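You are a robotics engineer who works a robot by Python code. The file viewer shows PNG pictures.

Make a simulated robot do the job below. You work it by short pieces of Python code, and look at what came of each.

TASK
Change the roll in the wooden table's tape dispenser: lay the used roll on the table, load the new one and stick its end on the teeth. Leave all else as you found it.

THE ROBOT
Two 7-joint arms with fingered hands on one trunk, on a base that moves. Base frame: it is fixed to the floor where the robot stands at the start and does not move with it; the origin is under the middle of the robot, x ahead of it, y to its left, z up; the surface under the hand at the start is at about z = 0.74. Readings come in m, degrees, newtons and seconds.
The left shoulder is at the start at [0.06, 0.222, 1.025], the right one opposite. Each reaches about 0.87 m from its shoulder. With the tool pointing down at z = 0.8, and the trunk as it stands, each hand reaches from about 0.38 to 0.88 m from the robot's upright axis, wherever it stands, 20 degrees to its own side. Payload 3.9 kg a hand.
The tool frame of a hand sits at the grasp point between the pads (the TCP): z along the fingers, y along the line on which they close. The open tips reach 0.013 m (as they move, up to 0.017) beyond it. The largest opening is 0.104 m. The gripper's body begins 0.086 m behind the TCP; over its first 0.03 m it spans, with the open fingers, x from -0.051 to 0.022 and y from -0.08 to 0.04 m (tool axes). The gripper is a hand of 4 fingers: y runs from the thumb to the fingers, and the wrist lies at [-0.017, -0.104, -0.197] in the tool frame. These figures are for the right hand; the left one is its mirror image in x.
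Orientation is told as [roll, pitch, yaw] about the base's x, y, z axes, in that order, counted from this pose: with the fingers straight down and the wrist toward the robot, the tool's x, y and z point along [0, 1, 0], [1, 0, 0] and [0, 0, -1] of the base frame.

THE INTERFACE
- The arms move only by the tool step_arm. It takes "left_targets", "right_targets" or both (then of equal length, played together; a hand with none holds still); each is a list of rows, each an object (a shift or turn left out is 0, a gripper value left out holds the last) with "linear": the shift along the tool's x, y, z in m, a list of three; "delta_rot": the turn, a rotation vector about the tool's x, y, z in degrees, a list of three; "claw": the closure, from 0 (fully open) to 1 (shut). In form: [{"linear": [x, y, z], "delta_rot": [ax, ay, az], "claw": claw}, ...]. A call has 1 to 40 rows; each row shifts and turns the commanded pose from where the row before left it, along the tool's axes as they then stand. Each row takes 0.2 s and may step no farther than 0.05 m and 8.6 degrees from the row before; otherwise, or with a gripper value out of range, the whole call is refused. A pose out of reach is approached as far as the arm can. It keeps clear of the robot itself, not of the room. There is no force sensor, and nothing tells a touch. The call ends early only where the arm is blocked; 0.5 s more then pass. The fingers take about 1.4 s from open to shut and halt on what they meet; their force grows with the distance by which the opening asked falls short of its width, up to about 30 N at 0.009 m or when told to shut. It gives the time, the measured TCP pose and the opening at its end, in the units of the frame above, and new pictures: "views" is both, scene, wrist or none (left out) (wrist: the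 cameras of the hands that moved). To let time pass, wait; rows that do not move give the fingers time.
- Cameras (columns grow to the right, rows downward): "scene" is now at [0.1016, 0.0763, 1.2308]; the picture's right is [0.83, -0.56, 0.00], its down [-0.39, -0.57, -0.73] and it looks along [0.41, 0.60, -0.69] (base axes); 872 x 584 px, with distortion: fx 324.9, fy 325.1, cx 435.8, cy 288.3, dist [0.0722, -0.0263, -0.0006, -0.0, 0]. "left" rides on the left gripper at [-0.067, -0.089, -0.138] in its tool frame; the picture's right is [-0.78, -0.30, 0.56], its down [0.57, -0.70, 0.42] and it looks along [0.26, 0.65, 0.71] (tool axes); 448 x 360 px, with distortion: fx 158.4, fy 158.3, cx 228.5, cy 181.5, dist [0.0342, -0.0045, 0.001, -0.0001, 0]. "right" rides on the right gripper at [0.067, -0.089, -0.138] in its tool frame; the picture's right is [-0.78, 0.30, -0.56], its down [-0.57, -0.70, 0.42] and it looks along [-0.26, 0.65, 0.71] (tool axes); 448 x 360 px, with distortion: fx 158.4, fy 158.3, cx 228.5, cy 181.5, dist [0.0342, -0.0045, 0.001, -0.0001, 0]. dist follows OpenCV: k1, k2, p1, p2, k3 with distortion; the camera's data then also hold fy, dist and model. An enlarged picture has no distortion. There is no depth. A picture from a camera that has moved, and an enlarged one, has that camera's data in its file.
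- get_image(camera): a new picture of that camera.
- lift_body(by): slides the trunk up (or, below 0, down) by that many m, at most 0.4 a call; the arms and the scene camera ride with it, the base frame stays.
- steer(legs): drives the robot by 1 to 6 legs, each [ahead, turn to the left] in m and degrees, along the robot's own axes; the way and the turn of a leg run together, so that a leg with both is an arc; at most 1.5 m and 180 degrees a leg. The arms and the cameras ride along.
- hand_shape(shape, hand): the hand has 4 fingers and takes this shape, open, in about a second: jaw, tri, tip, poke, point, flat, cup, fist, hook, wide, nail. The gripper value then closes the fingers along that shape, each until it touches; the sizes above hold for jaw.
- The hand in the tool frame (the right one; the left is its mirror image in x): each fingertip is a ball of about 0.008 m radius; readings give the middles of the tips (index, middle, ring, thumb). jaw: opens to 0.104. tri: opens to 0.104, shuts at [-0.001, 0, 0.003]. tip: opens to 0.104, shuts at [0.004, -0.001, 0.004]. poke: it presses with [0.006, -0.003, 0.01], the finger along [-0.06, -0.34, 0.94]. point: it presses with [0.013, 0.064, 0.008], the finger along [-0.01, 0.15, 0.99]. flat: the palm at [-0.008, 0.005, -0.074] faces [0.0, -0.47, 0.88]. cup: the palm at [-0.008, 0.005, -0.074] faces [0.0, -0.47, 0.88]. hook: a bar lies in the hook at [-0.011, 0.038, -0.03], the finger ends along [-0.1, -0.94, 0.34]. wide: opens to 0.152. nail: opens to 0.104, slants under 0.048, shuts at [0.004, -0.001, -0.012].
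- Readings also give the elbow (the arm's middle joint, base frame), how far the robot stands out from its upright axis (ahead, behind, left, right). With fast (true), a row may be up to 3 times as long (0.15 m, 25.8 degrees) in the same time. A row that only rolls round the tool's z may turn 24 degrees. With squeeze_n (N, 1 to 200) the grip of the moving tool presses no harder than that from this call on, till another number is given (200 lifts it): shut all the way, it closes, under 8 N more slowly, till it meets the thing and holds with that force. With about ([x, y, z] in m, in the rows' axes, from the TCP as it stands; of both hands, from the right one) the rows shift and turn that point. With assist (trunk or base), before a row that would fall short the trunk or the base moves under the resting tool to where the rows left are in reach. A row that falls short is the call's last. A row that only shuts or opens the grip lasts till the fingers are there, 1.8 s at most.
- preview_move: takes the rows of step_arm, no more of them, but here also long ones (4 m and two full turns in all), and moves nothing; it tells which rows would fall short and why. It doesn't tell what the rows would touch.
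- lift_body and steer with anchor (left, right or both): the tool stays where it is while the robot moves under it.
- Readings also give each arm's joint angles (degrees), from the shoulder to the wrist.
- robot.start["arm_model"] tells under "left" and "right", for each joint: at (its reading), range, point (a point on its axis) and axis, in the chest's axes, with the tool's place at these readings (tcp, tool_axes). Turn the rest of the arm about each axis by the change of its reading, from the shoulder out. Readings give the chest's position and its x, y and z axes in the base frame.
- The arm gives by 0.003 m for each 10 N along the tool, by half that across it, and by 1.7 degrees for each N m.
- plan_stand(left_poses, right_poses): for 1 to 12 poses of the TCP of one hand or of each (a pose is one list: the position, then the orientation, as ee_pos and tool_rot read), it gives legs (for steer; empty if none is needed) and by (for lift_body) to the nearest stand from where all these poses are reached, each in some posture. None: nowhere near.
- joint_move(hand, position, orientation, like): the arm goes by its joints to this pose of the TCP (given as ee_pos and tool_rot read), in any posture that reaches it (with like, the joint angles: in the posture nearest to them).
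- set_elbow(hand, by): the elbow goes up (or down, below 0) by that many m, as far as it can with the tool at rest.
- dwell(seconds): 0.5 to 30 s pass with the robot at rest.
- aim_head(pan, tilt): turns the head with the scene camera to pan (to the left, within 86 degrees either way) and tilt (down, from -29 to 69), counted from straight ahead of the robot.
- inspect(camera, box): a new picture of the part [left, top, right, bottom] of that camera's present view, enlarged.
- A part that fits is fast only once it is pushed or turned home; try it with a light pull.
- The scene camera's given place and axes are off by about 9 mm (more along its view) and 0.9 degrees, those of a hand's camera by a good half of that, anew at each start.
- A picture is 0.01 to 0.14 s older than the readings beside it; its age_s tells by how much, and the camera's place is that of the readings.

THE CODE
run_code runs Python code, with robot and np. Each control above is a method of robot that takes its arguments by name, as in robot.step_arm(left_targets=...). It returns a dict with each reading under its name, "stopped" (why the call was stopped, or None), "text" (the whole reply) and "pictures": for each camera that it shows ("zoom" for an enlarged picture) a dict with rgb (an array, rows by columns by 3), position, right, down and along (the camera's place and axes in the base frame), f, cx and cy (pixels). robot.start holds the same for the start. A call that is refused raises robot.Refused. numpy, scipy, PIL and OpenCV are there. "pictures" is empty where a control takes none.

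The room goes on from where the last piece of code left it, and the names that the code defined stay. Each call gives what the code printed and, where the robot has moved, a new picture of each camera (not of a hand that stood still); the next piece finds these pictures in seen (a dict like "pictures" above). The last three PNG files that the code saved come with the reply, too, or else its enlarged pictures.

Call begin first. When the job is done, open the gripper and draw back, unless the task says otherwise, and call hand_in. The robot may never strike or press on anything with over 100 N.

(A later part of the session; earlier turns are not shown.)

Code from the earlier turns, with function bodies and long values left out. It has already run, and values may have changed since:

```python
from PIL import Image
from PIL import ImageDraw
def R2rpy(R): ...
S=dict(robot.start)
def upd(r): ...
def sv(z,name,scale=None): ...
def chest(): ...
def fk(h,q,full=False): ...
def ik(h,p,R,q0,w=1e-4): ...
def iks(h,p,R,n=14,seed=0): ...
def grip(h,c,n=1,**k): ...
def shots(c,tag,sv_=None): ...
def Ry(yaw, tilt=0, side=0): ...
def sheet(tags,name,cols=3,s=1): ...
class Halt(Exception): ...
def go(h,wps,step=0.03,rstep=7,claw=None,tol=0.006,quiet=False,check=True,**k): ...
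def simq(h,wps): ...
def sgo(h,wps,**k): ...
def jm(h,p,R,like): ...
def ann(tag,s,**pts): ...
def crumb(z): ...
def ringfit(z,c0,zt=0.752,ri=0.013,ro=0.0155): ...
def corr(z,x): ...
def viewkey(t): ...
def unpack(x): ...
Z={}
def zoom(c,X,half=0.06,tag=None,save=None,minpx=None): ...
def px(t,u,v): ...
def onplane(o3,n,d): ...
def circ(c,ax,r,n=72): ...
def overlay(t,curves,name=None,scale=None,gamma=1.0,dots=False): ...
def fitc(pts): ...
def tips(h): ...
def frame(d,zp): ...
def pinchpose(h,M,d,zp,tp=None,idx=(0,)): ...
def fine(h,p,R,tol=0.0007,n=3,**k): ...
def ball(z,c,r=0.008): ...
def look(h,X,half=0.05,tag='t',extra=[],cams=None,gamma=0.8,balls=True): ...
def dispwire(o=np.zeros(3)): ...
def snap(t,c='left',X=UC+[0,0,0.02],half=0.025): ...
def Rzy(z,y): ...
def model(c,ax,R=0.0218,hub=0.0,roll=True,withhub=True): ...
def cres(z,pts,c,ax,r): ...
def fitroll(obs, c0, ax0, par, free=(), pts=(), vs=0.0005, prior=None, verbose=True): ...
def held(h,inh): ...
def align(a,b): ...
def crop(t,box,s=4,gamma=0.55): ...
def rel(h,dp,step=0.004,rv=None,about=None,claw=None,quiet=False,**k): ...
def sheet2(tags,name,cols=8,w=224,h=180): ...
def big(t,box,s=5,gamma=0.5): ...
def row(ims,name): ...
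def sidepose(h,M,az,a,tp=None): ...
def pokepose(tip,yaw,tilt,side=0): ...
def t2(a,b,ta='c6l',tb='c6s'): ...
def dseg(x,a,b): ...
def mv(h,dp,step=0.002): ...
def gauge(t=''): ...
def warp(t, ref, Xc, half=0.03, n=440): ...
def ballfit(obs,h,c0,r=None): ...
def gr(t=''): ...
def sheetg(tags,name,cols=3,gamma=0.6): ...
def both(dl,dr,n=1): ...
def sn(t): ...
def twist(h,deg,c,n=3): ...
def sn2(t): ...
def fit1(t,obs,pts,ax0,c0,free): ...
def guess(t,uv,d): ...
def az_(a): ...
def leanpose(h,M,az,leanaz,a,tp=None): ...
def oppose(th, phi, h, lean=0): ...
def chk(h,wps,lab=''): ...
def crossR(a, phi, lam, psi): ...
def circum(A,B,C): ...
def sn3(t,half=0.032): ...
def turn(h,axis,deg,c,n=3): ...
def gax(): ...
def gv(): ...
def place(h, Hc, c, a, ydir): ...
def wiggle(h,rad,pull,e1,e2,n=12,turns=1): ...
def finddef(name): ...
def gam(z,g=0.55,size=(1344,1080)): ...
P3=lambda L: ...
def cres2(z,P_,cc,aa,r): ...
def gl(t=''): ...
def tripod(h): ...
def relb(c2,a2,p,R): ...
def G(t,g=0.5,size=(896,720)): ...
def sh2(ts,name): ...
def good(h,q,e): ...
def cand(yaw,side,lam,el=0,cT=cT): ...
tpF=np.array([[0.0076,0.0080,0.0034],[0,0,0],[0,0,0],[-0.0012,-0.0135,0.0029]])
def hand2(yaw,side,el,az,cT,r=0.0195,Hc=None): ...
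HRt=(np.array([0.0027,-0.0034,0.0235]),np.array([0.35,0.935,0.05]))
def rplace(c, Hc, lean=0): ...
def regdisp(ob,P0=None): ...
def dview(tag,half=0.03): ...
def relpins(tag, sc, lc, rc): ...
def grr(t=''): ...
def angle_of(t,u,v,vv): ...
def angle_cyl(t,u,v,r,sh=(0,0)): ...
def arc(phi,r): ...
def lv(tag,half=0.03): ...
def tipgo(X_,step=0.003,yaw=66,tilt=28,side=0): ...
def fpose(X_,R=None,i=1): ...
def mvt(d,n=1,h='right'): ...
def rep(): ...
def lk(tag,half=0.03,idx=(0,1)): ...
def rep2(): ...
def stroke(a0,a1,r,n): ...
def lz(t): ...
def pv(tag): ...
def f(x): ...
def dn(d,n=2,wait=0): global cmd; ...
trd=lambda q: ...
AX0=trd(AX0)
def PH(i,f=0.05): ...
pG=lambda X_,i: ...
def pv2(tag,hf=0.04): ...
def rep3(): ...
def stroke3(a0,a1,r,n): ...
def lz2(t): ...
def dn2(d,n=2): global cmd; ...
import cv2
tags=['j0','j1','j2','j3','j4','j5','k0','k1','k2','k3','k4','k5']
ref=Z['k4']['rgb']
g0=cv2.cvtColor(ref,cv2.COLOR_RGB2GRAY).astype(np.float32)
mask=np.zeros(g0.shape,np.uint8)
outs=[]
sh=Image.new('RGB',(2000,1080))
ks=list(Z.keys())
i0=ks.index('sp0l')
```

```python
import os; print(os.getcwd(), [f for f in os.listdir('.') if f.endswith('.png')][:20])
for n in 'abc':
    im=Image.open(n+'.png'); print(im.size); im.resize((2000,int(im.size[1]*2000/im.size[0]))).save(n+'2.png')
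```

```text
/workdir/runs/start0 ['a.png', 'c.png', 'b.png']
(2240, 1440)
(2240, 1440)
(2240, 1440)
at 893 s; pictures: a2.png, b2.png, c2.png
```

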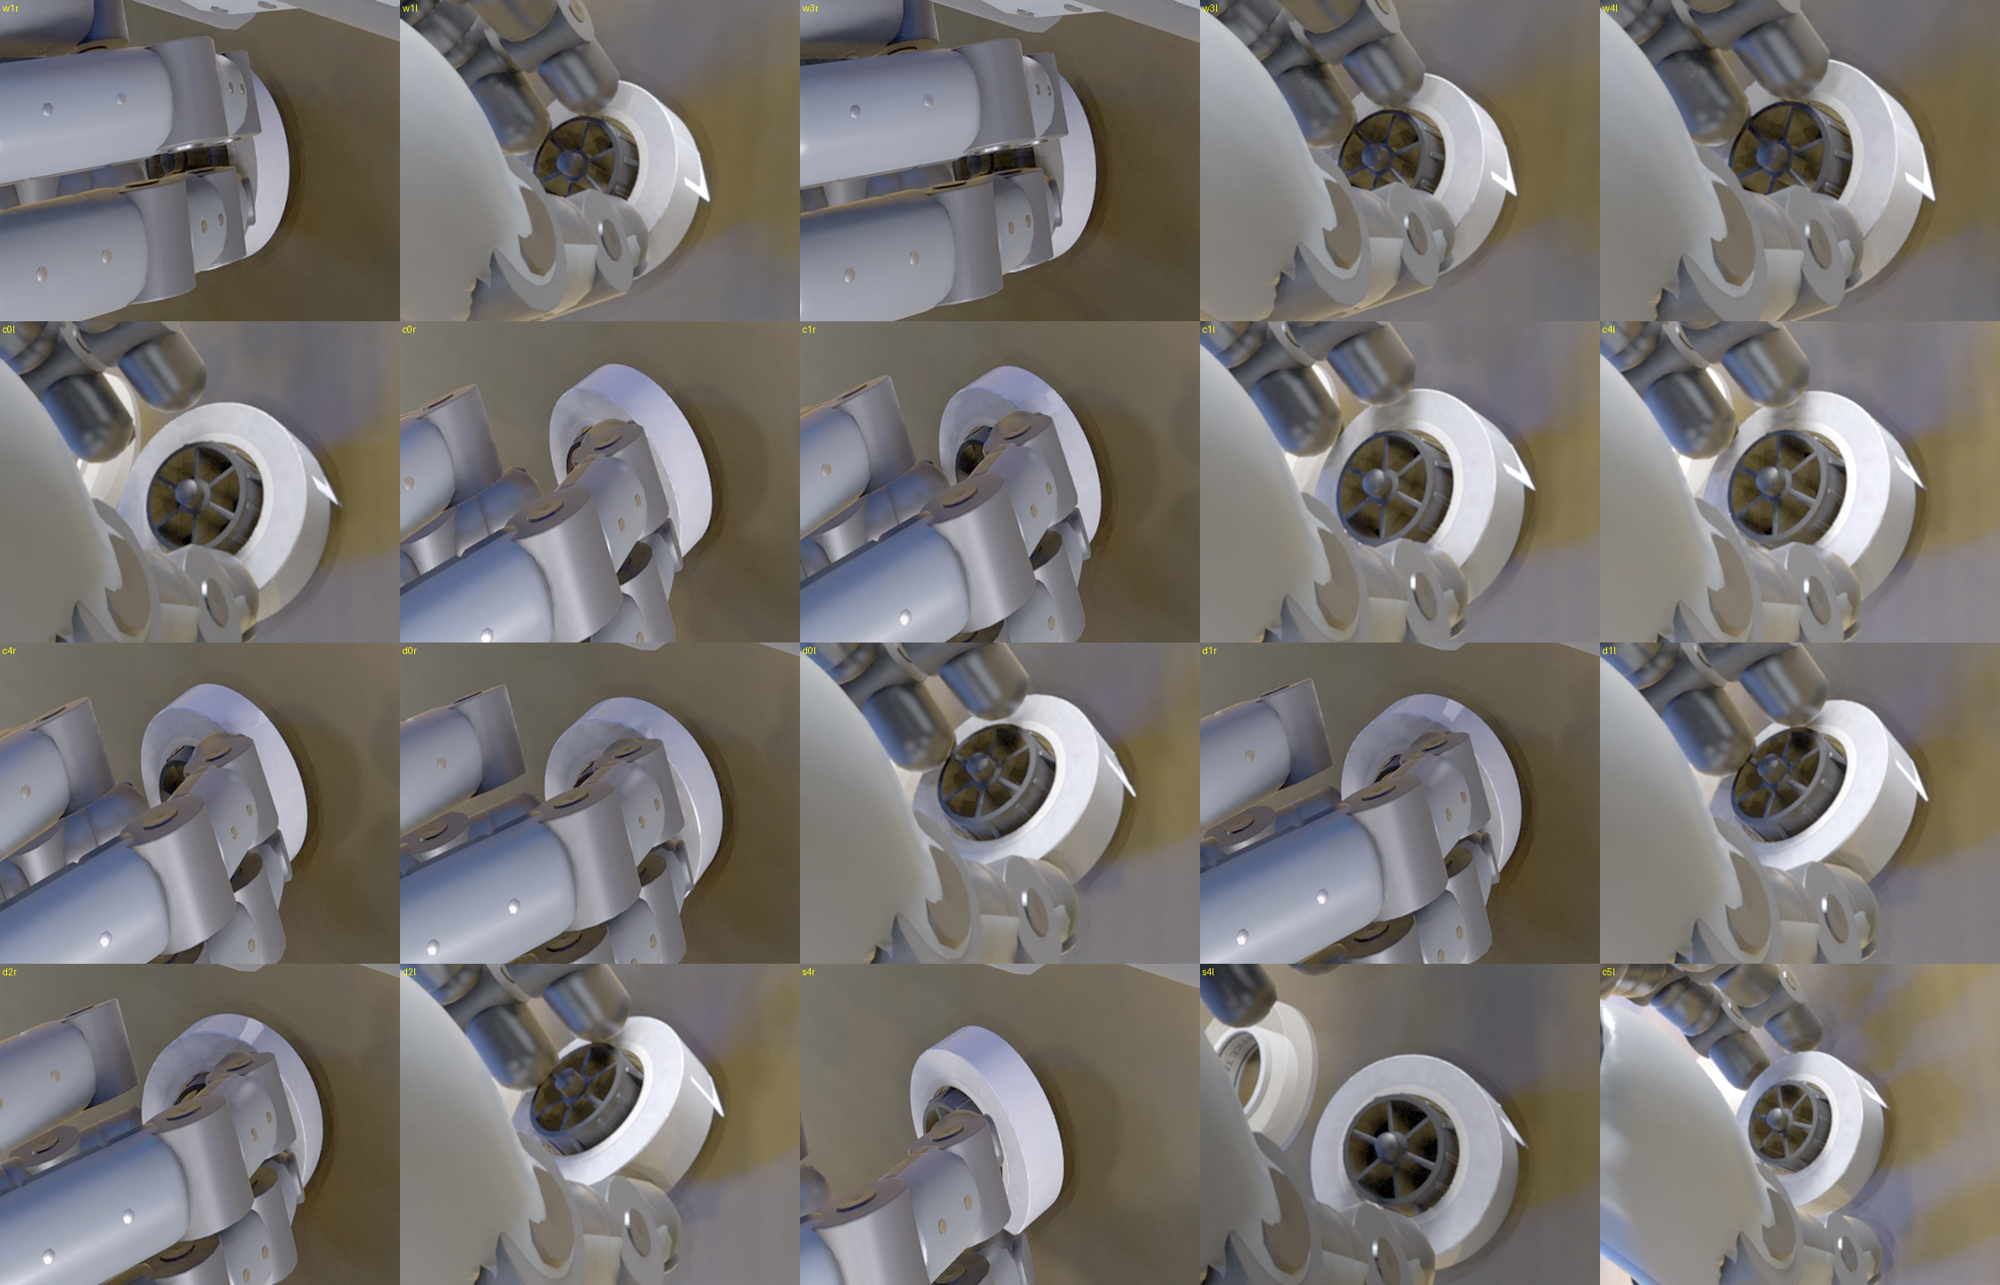

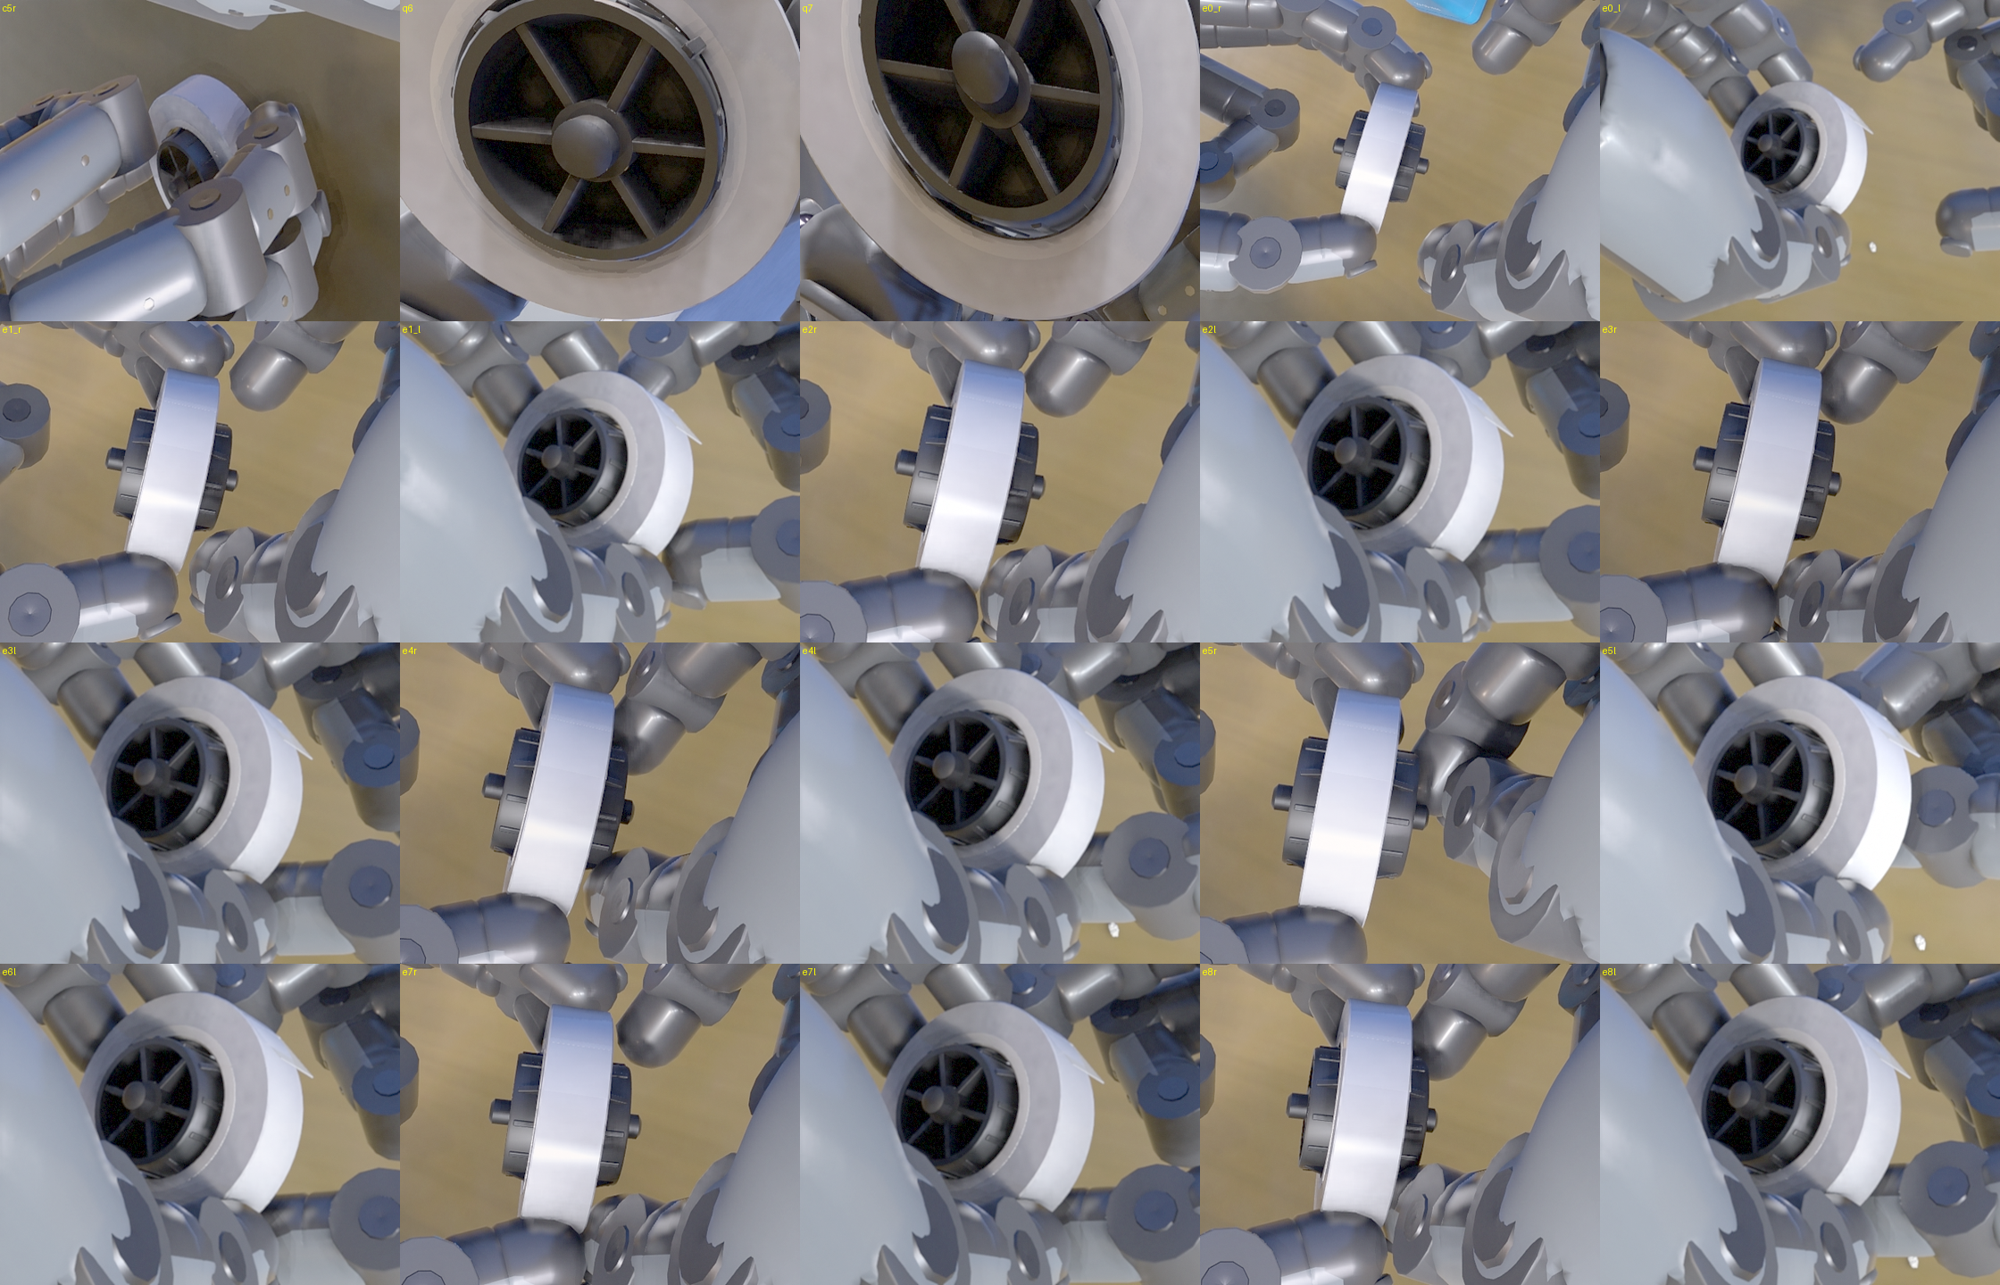

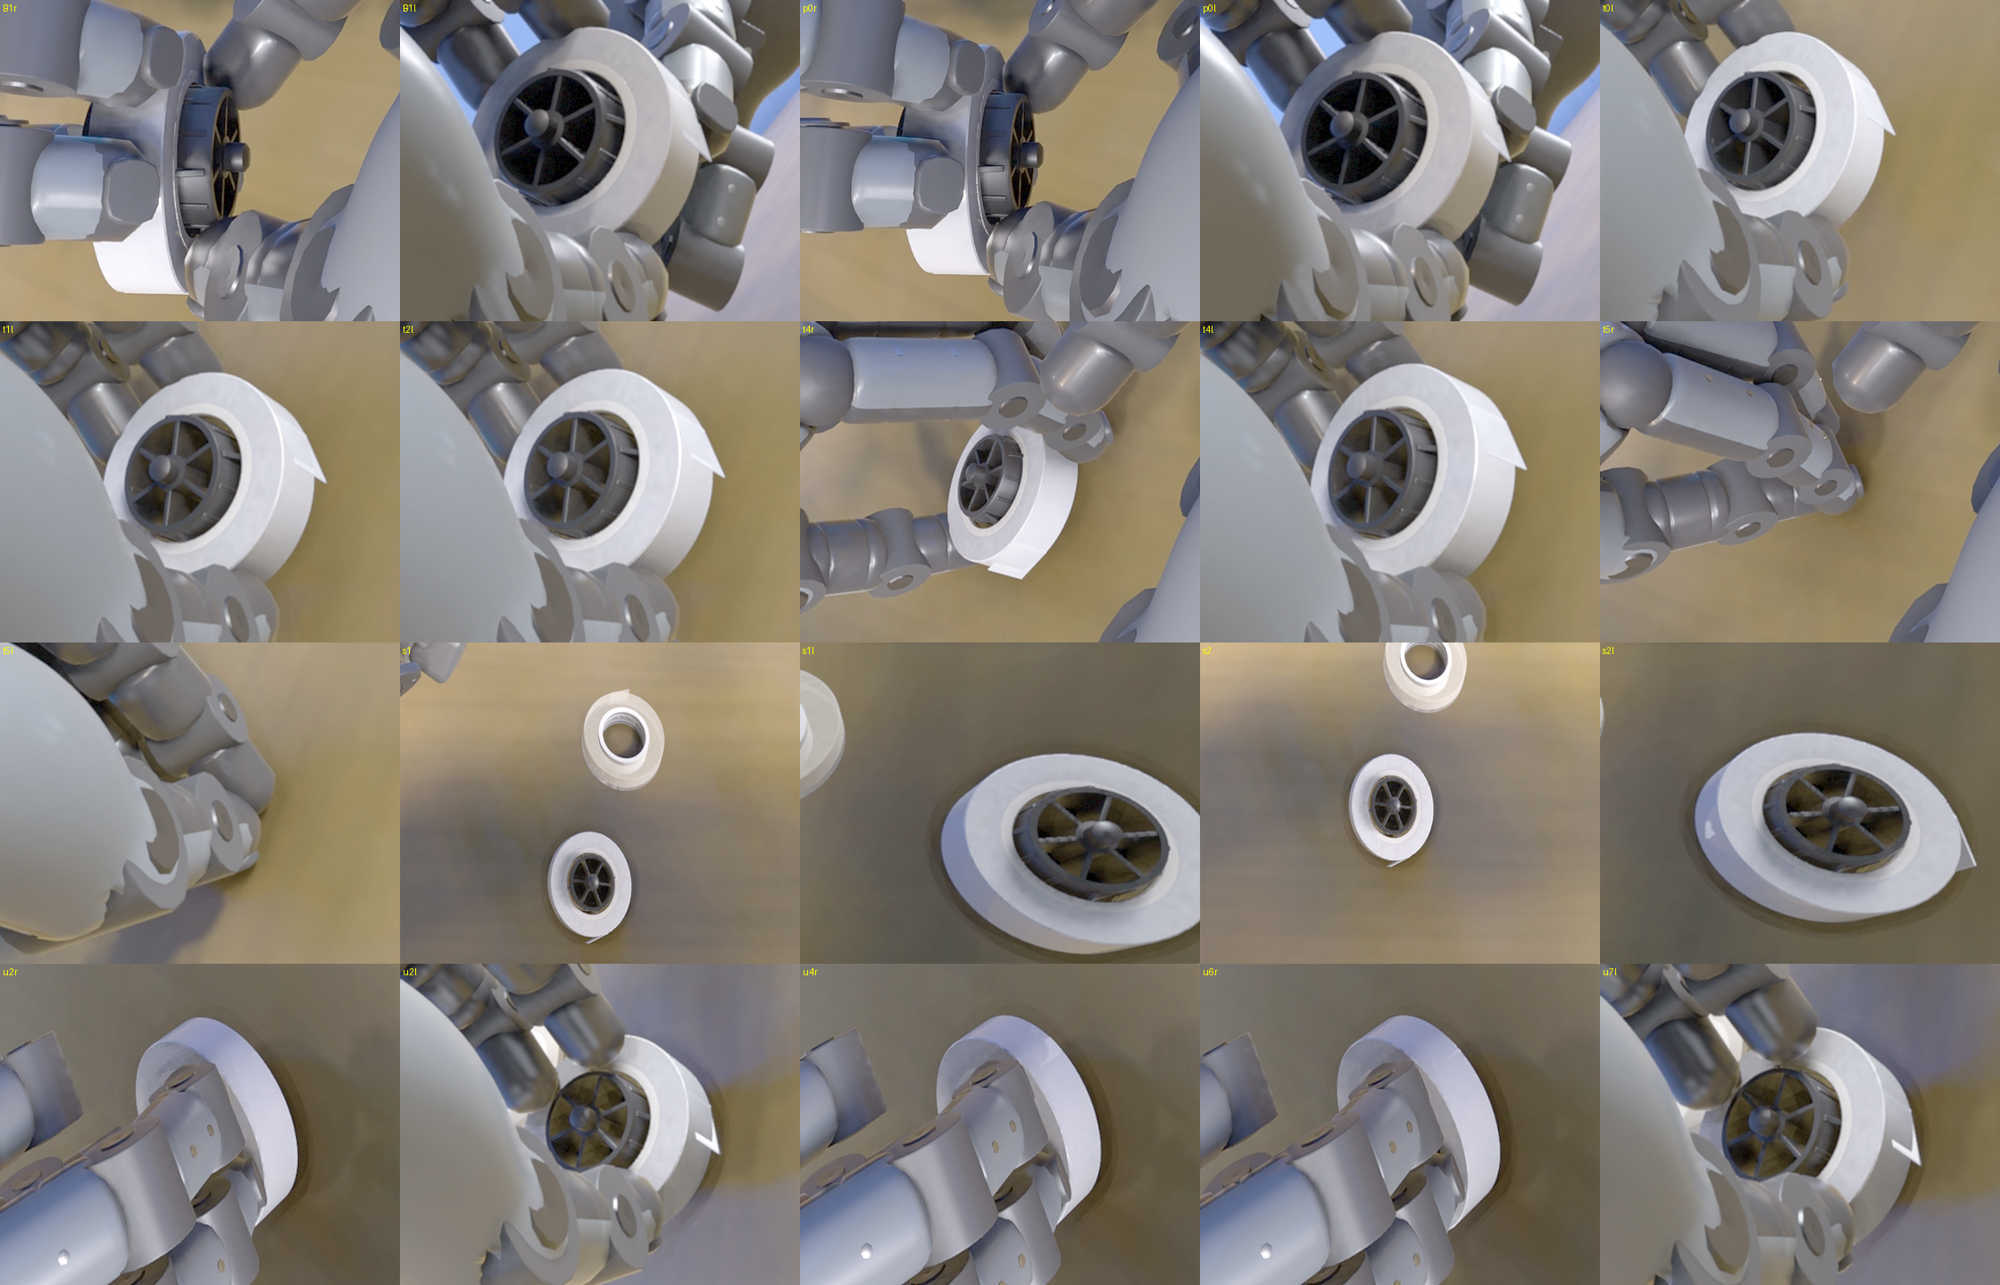

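```python
overlay('q6',[],'a.png',gamma=0.45); overlay('q7',[],'b.png',gamma=0.45); print(Z['q6']['rgb'].shape,Z['q6']['f'])
sheetg(['q0','q1','q2','q3','q4','q5'],'c.png',cols=3,gamma=0.5)
```

```text
(358, 448, 3) 546.0
at 893 s; pictures: a.png, b.png, c.png
```

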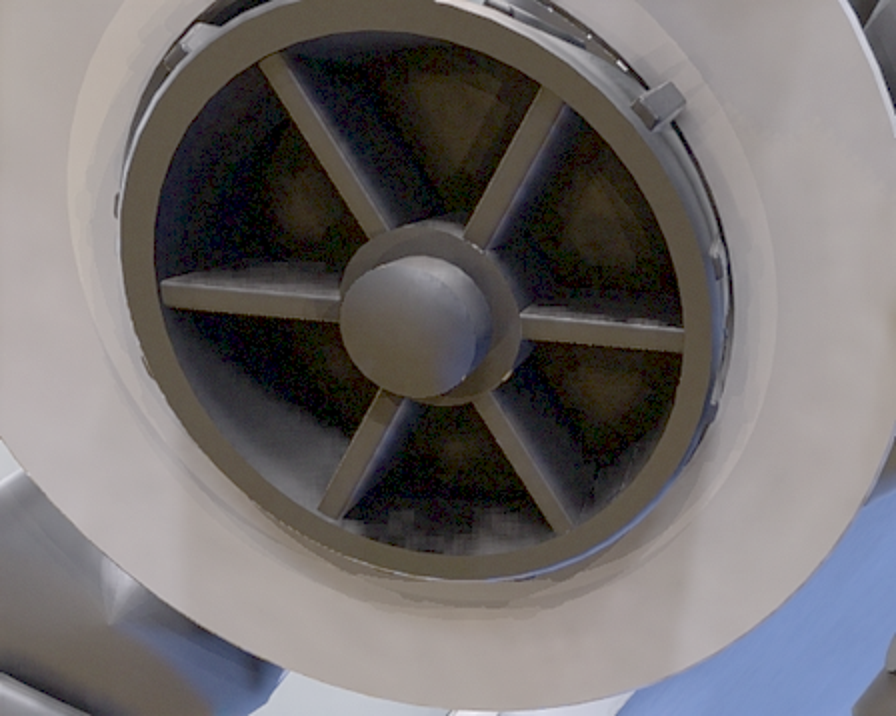

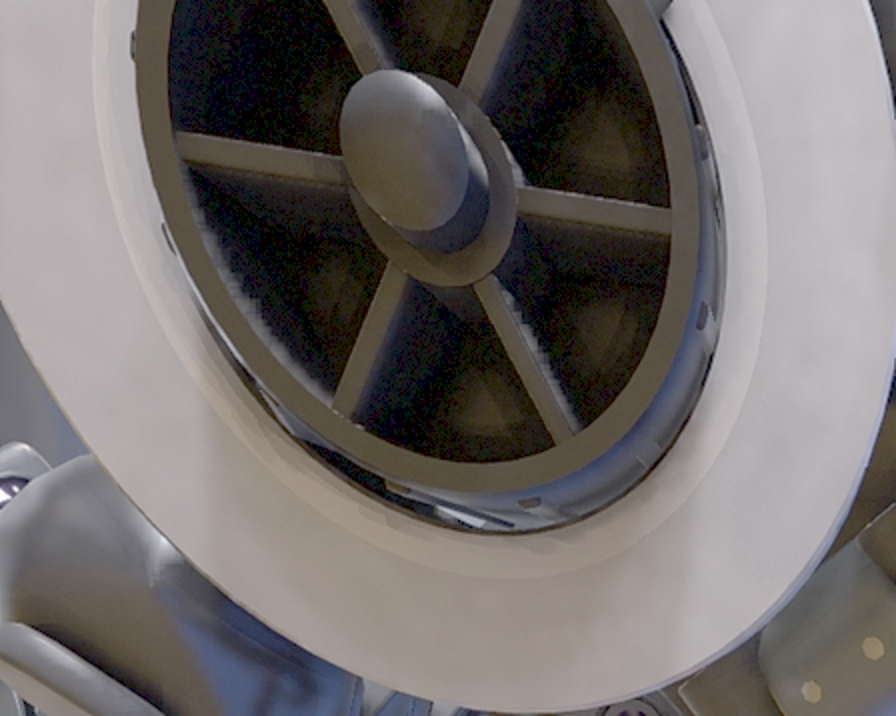

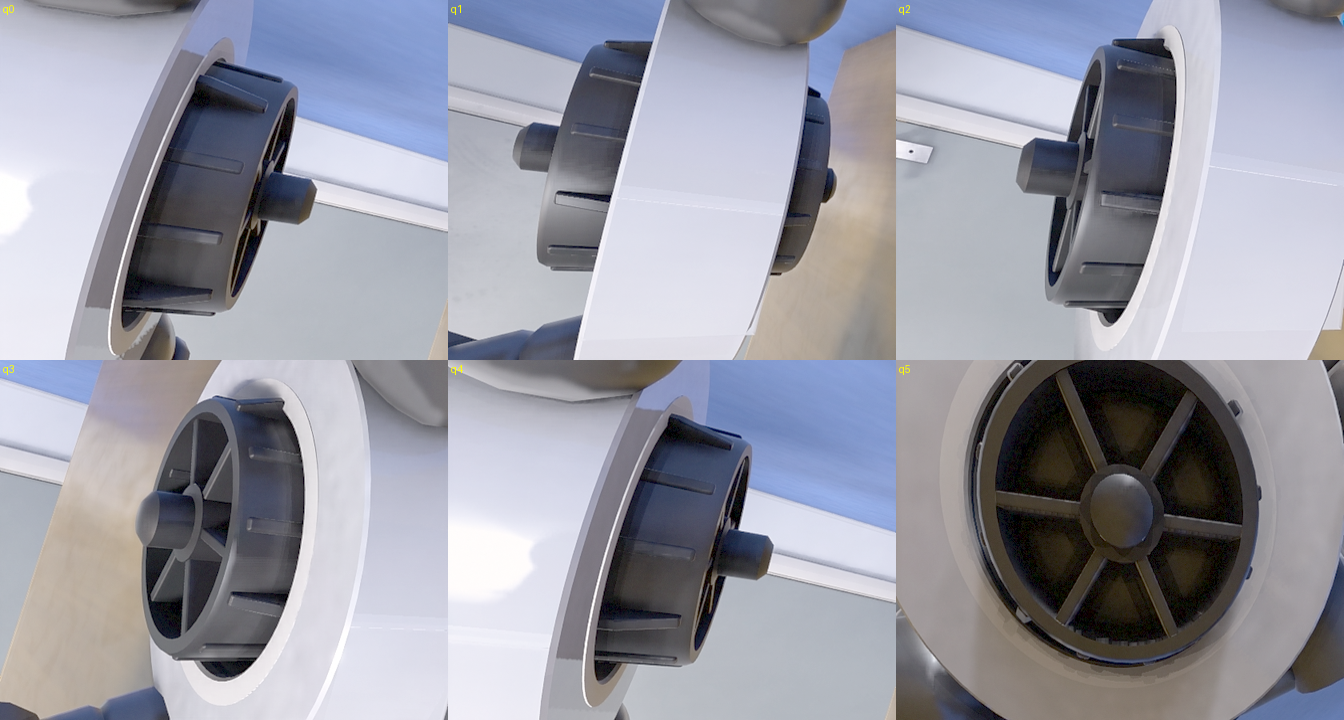

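```python
def sheetn(tags,name,cols=5):
    sheetg(tags,name,cols=cols,gamma=0.5); im=Image.open(name); im.resize((2000,int(im.size[1]*2000/im.size[0]))).save(name)
sheetn('f0l f0r f1l f1r g5l g6l g7r h0r h1r h1l h2r h2l h3r h3l i0r i0l i1r i1l i2r i2l'.split(),'a.png')
sheetn('i3r i3l j0r j0l j1r j1l j2r j2l j3r j3l k0l k0r k1l k1r k2l l0r l0l l1r l1l l2r'.split(),'b.png')
sheetn('l2l l3r l3l m0r m0l m1r m1l m2r m2l m3s n0l n1l n1r o0r o0l o1l o2l o3r o3l p1r'.split(),'c.png')
```

```text
at 893 s; pictures: a.png, b.png, c.png
```

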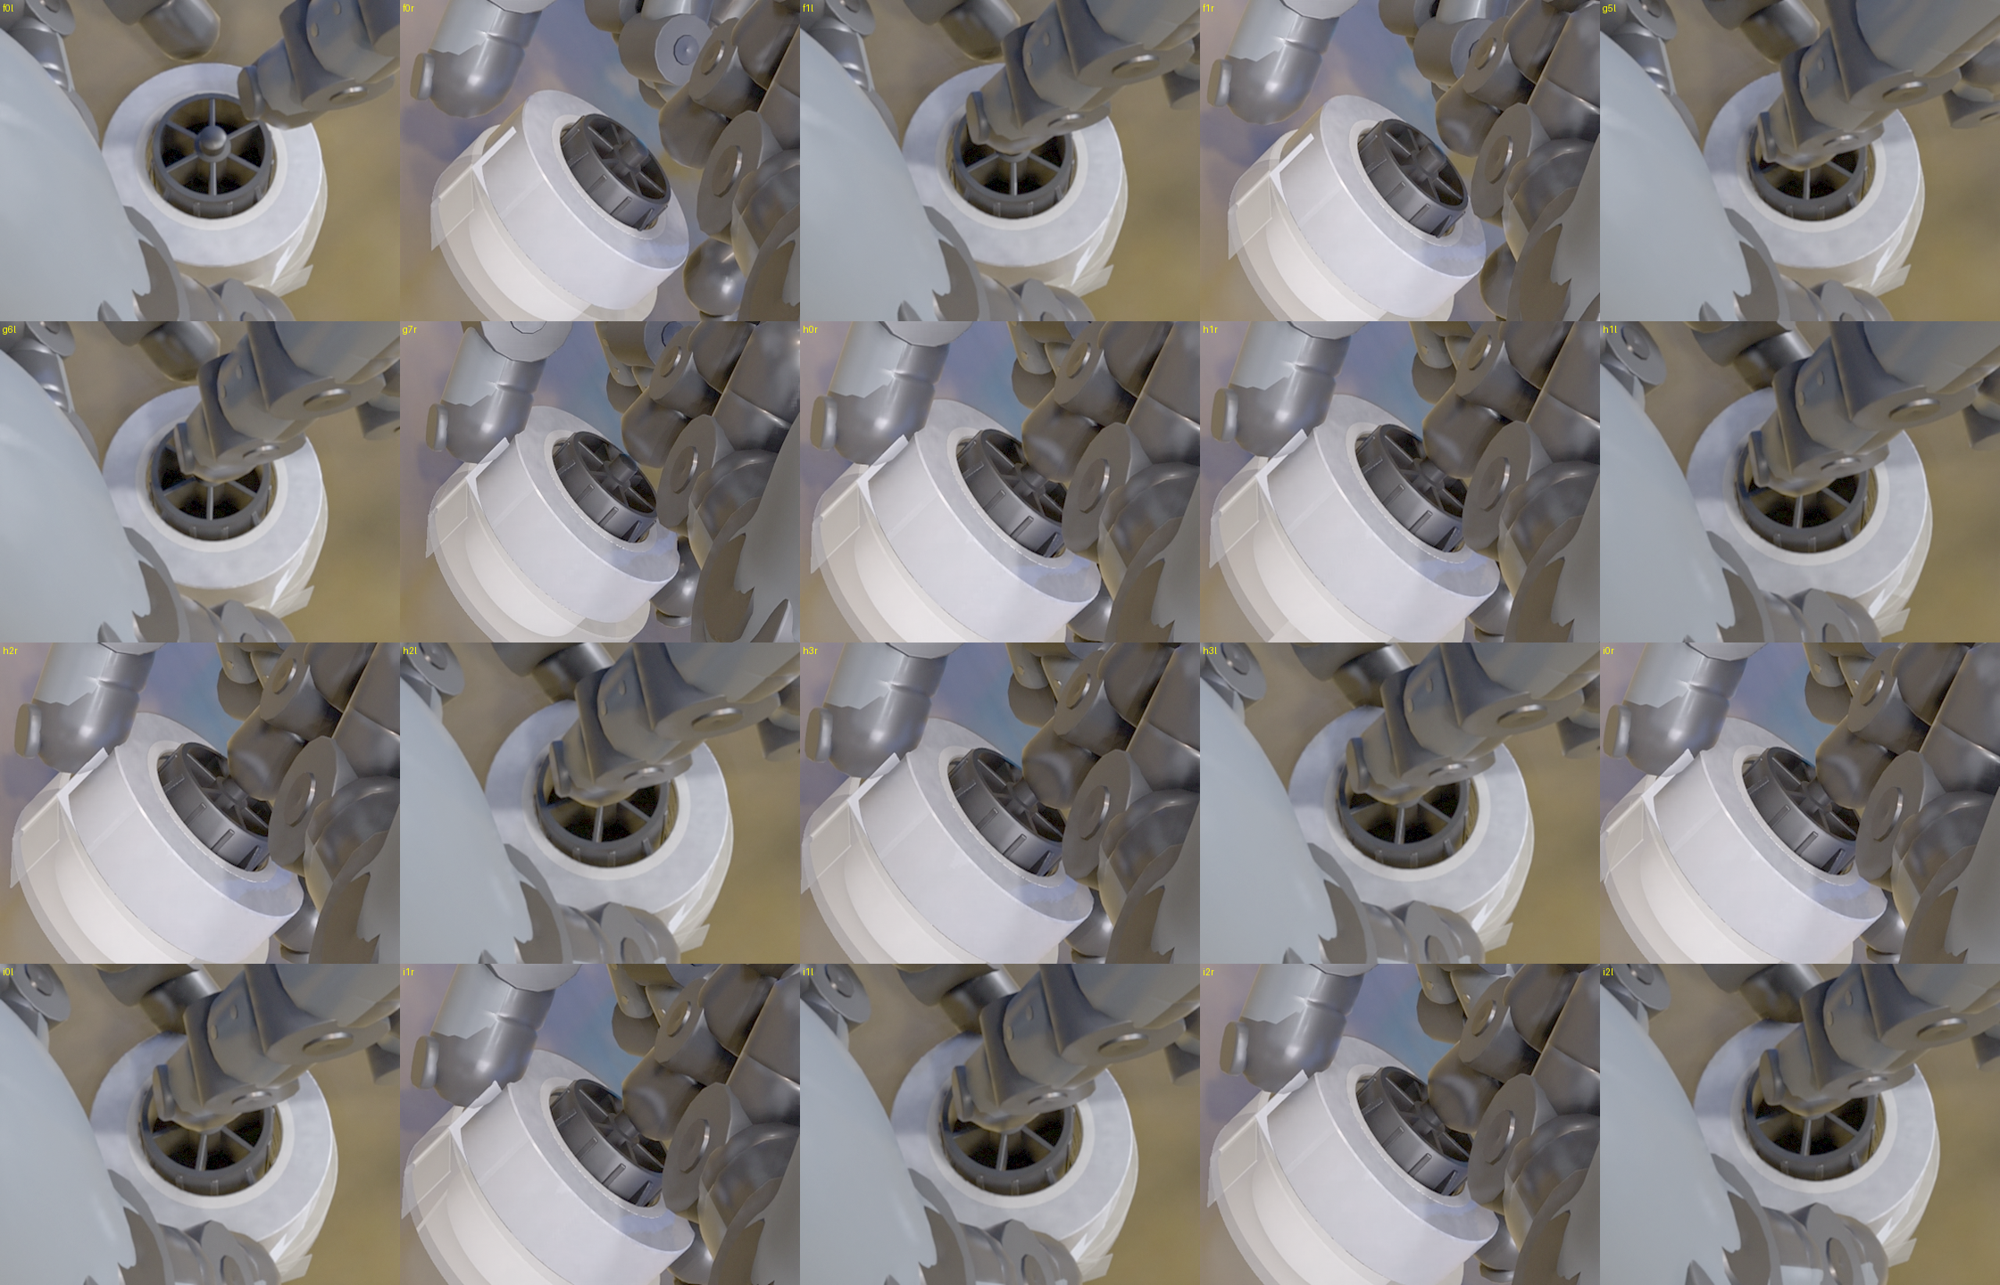

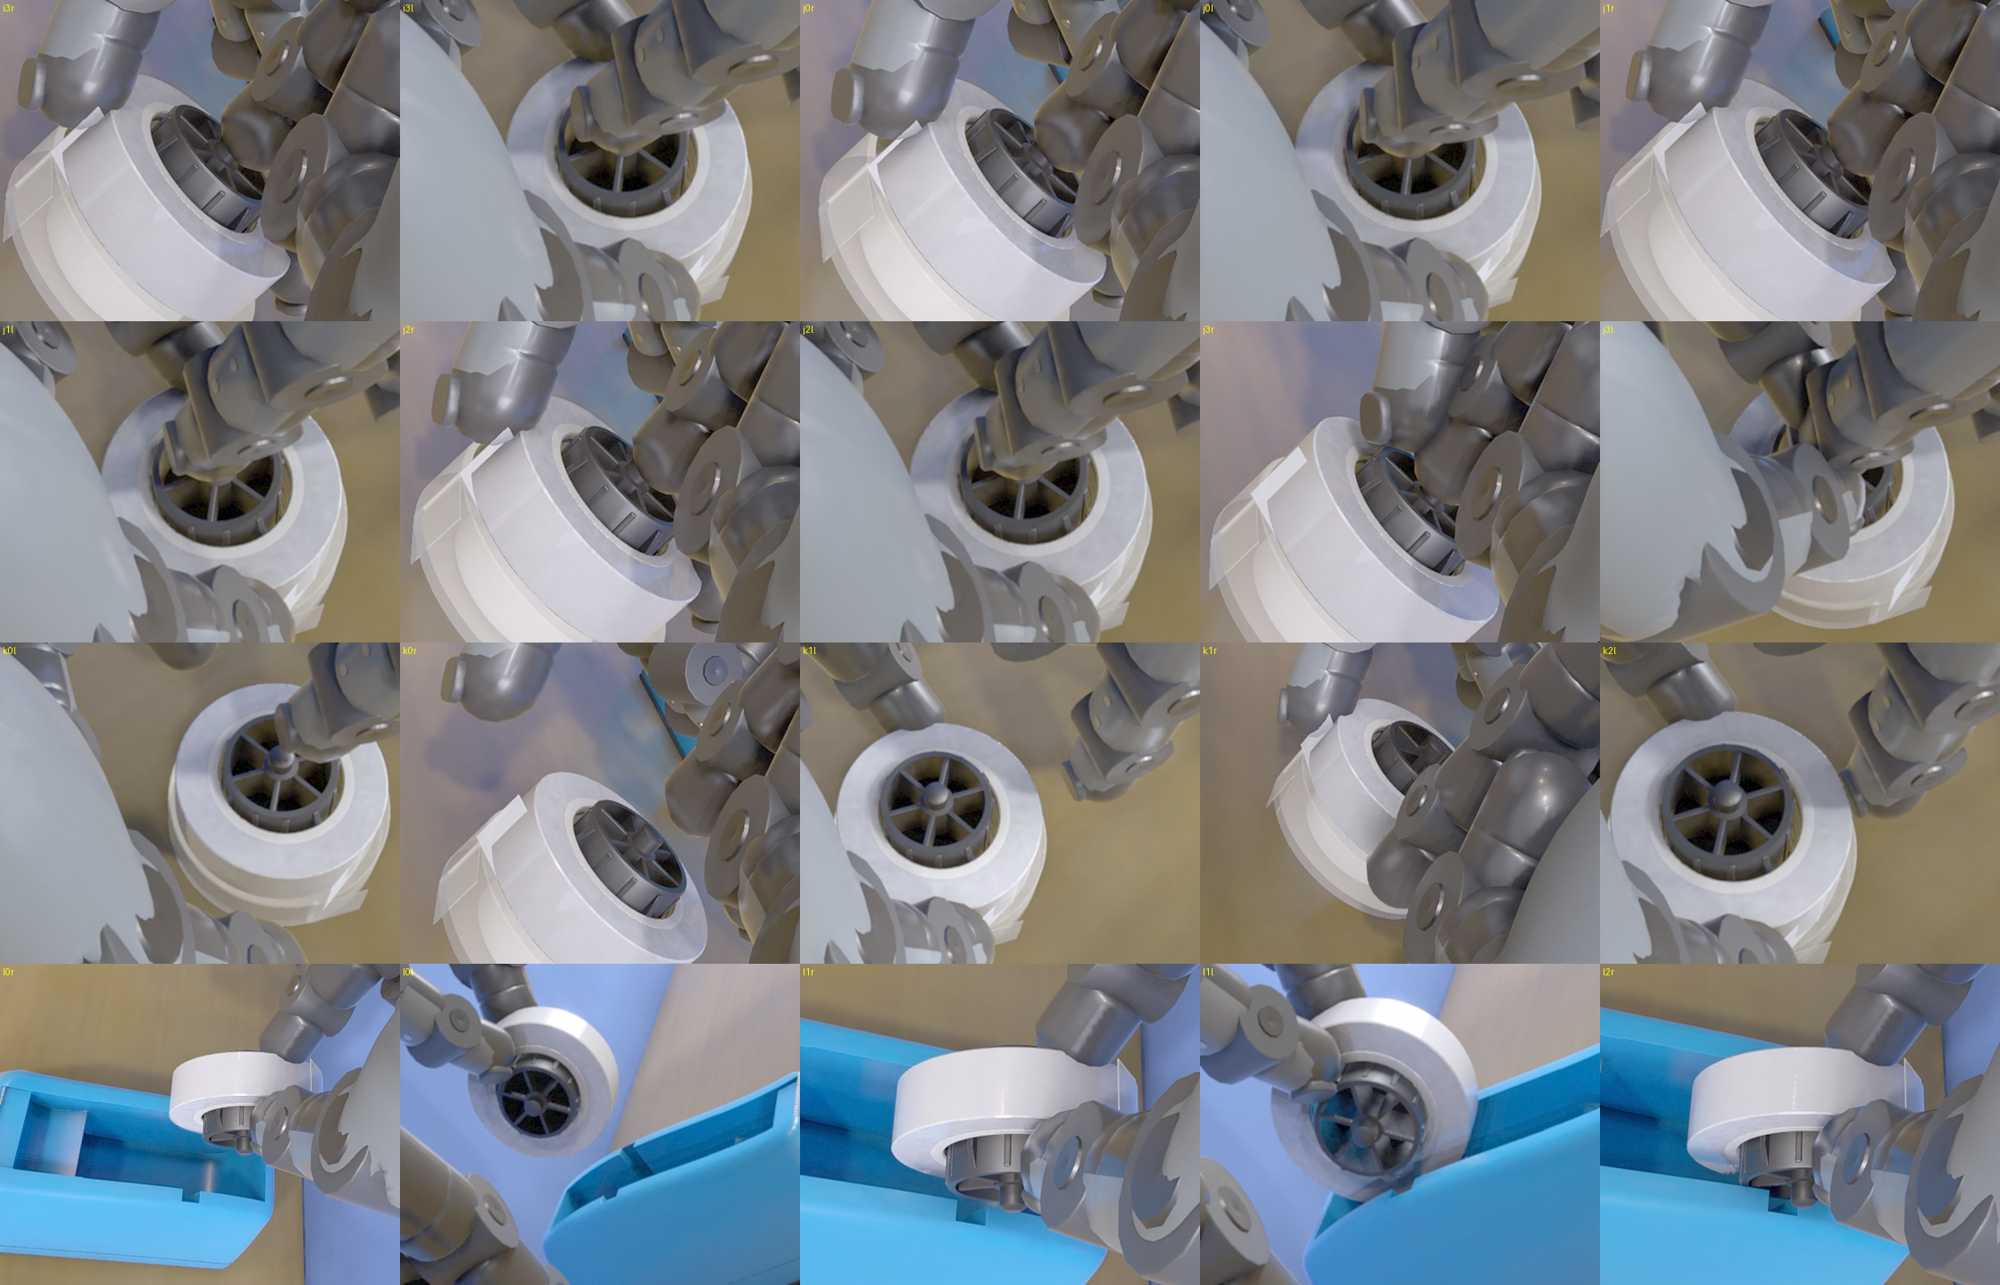

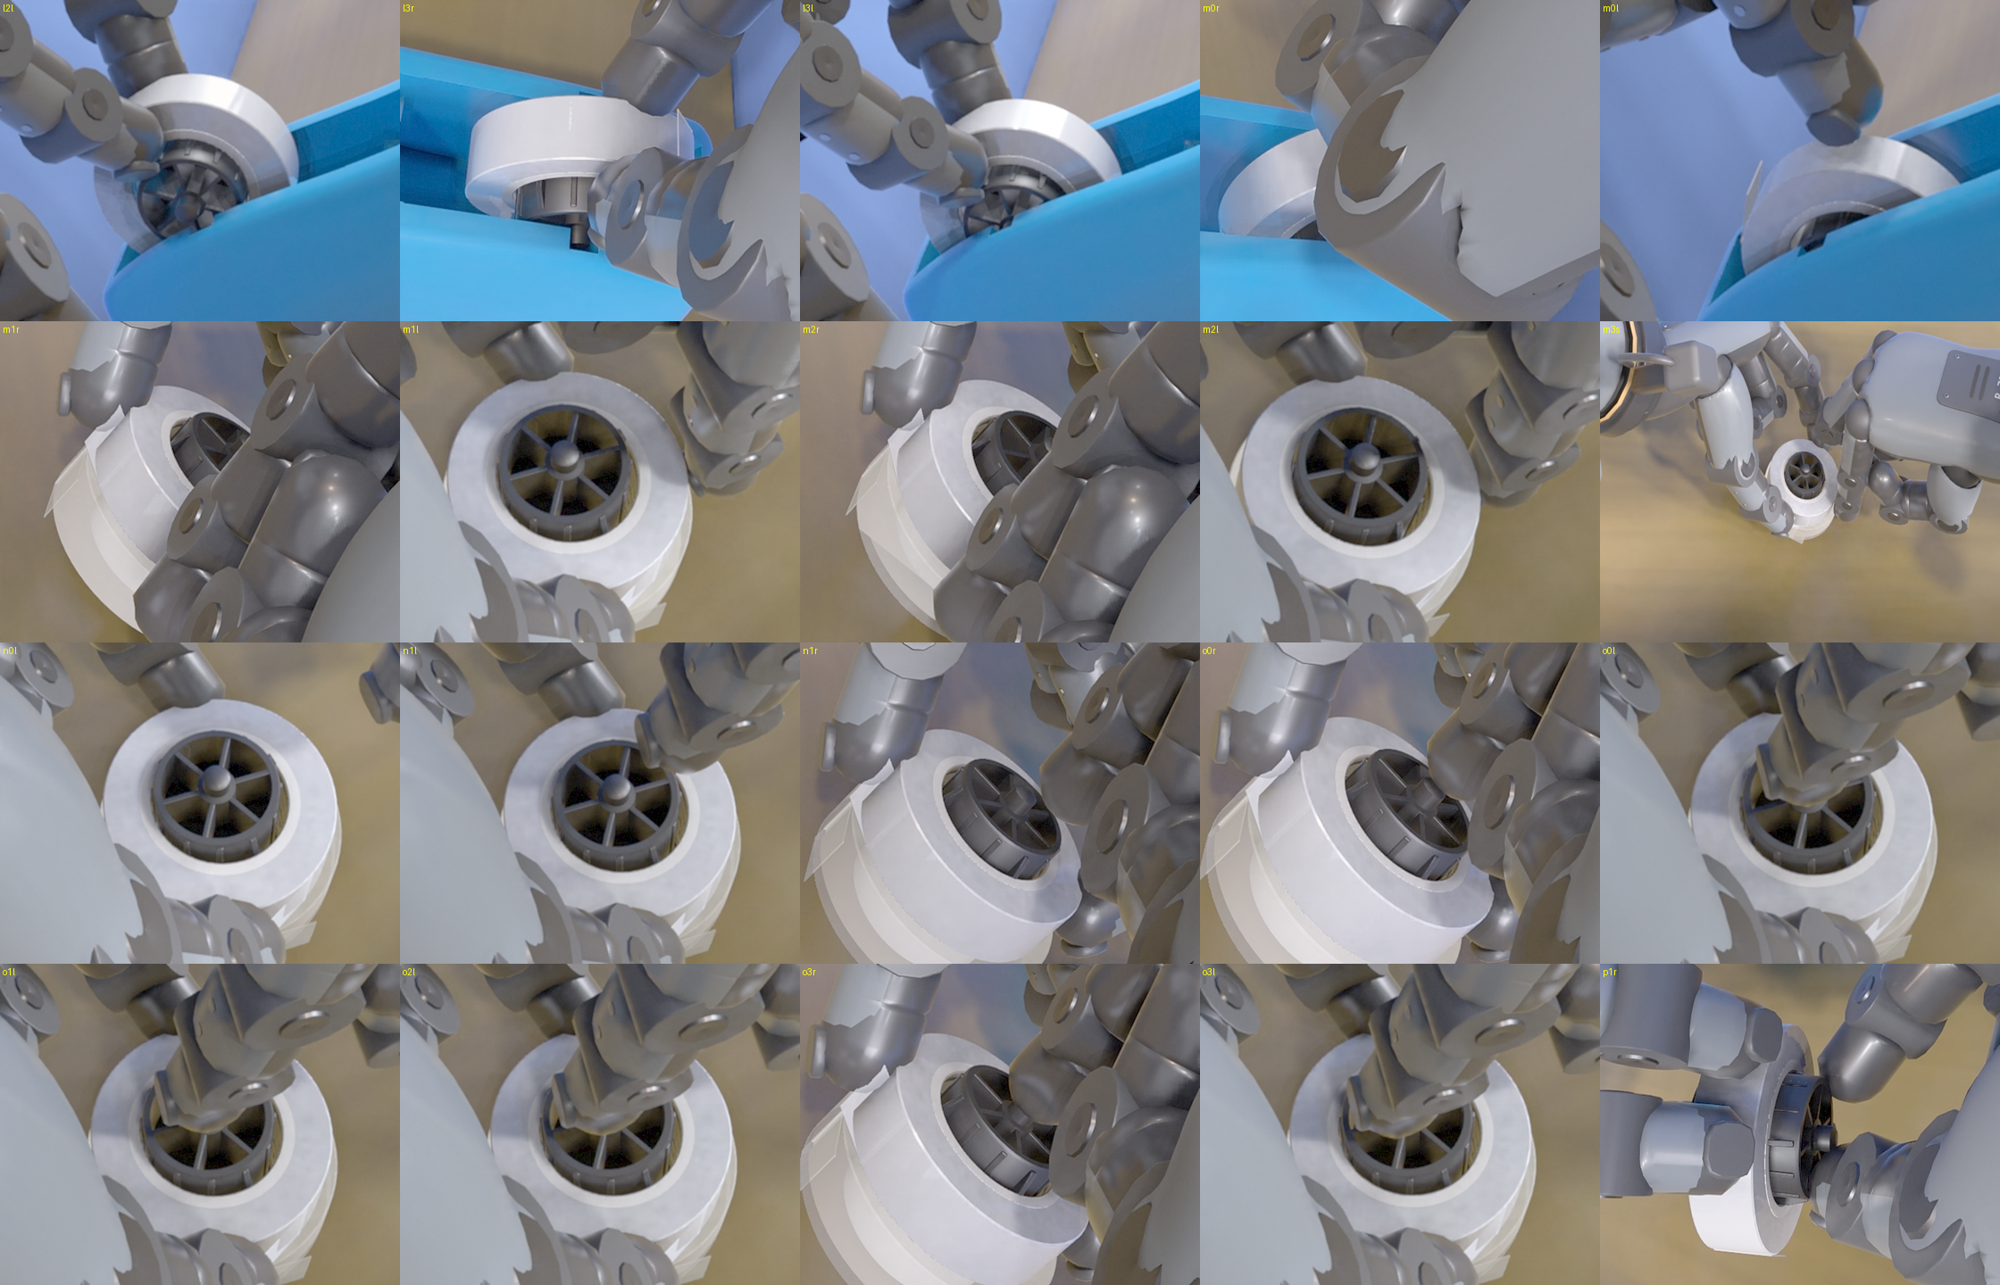

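```python
go('right',[(np.array([0.77,0.15,0.88]),Ry(72,12))],step=0.02)
r=upd(robot.lift_body(by=0.08,anchor='both')); print(r.get('stopped'))
upd(robot.hand_shape(shape='tip',hand='right')); S['right_shape']='tip'
grip('right',0.74,1,squeeze_n=10)
print(S['right_fingertips'],S['right_finger_gap'],tpF)
go('left',[(np.array([0.785,0.285,0.80]),Ry(-68,26))],step=0.02)
pP,RPl=rplace(AX0+[0,0.0005,0],HRt); print(pP,R2rpy(RPl))
go('right',[(pP+[0,0,0.05],RPl)],step=0.02)
tp=tips('right'); print((tp[[0,3]]-AX0)*1e3)
```

```text
right pos [0.7683 0.1496 0.8806] rpy [ -0.4 -12.3  71.9] gap 0.0 q [72.3, 41.0, -59.0, 90.4, 91.7, -49.7, -13.9] elbow [ 0.4953 -0.2464  1.0197] t 894.3
None
[[0.0089, 0.0198, 0.004], [-0.0111, -0.0026, -0.045], [-0.0301, -0.0073, -0.0542], [-0.0002, -0.023, 0.0029]] 0.0288 [[ 0.0076  0.008   0.0034]
 [ 0.      0.      0.    ]
 [ 0.      0.      0.    ]
 [-0.0012 -0.0135  0.0029]]
left pos [0.785  0.2857 0.7995] rpy [  0.  -26.3 -67.8] gap 0.0097 q [39.1, 53.5, -36.3, 74.6, 122.3, -54.2, -71.2] elbow [0.392  0.5043 1.0065] t 900.4
[0.8111 0.154  0.7993] [ 1.0059 -2.685  69.454 ]
right pos [0.8113 0.1545 0.8488] rpy [ 1.3 -2.5 69.5] gap 0.0273 q [73.4, 25.6, -65.4, 65.1, 91.8, -51.7, -22.8] elbow [ 0.5125 -0.1725  1.0717] t 901.5
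[[  2.4953  23.9596  70.1702]
 [ -3.7291 -17.5829  69.0792]]
at 901 s; pictures: scene, right, left
```

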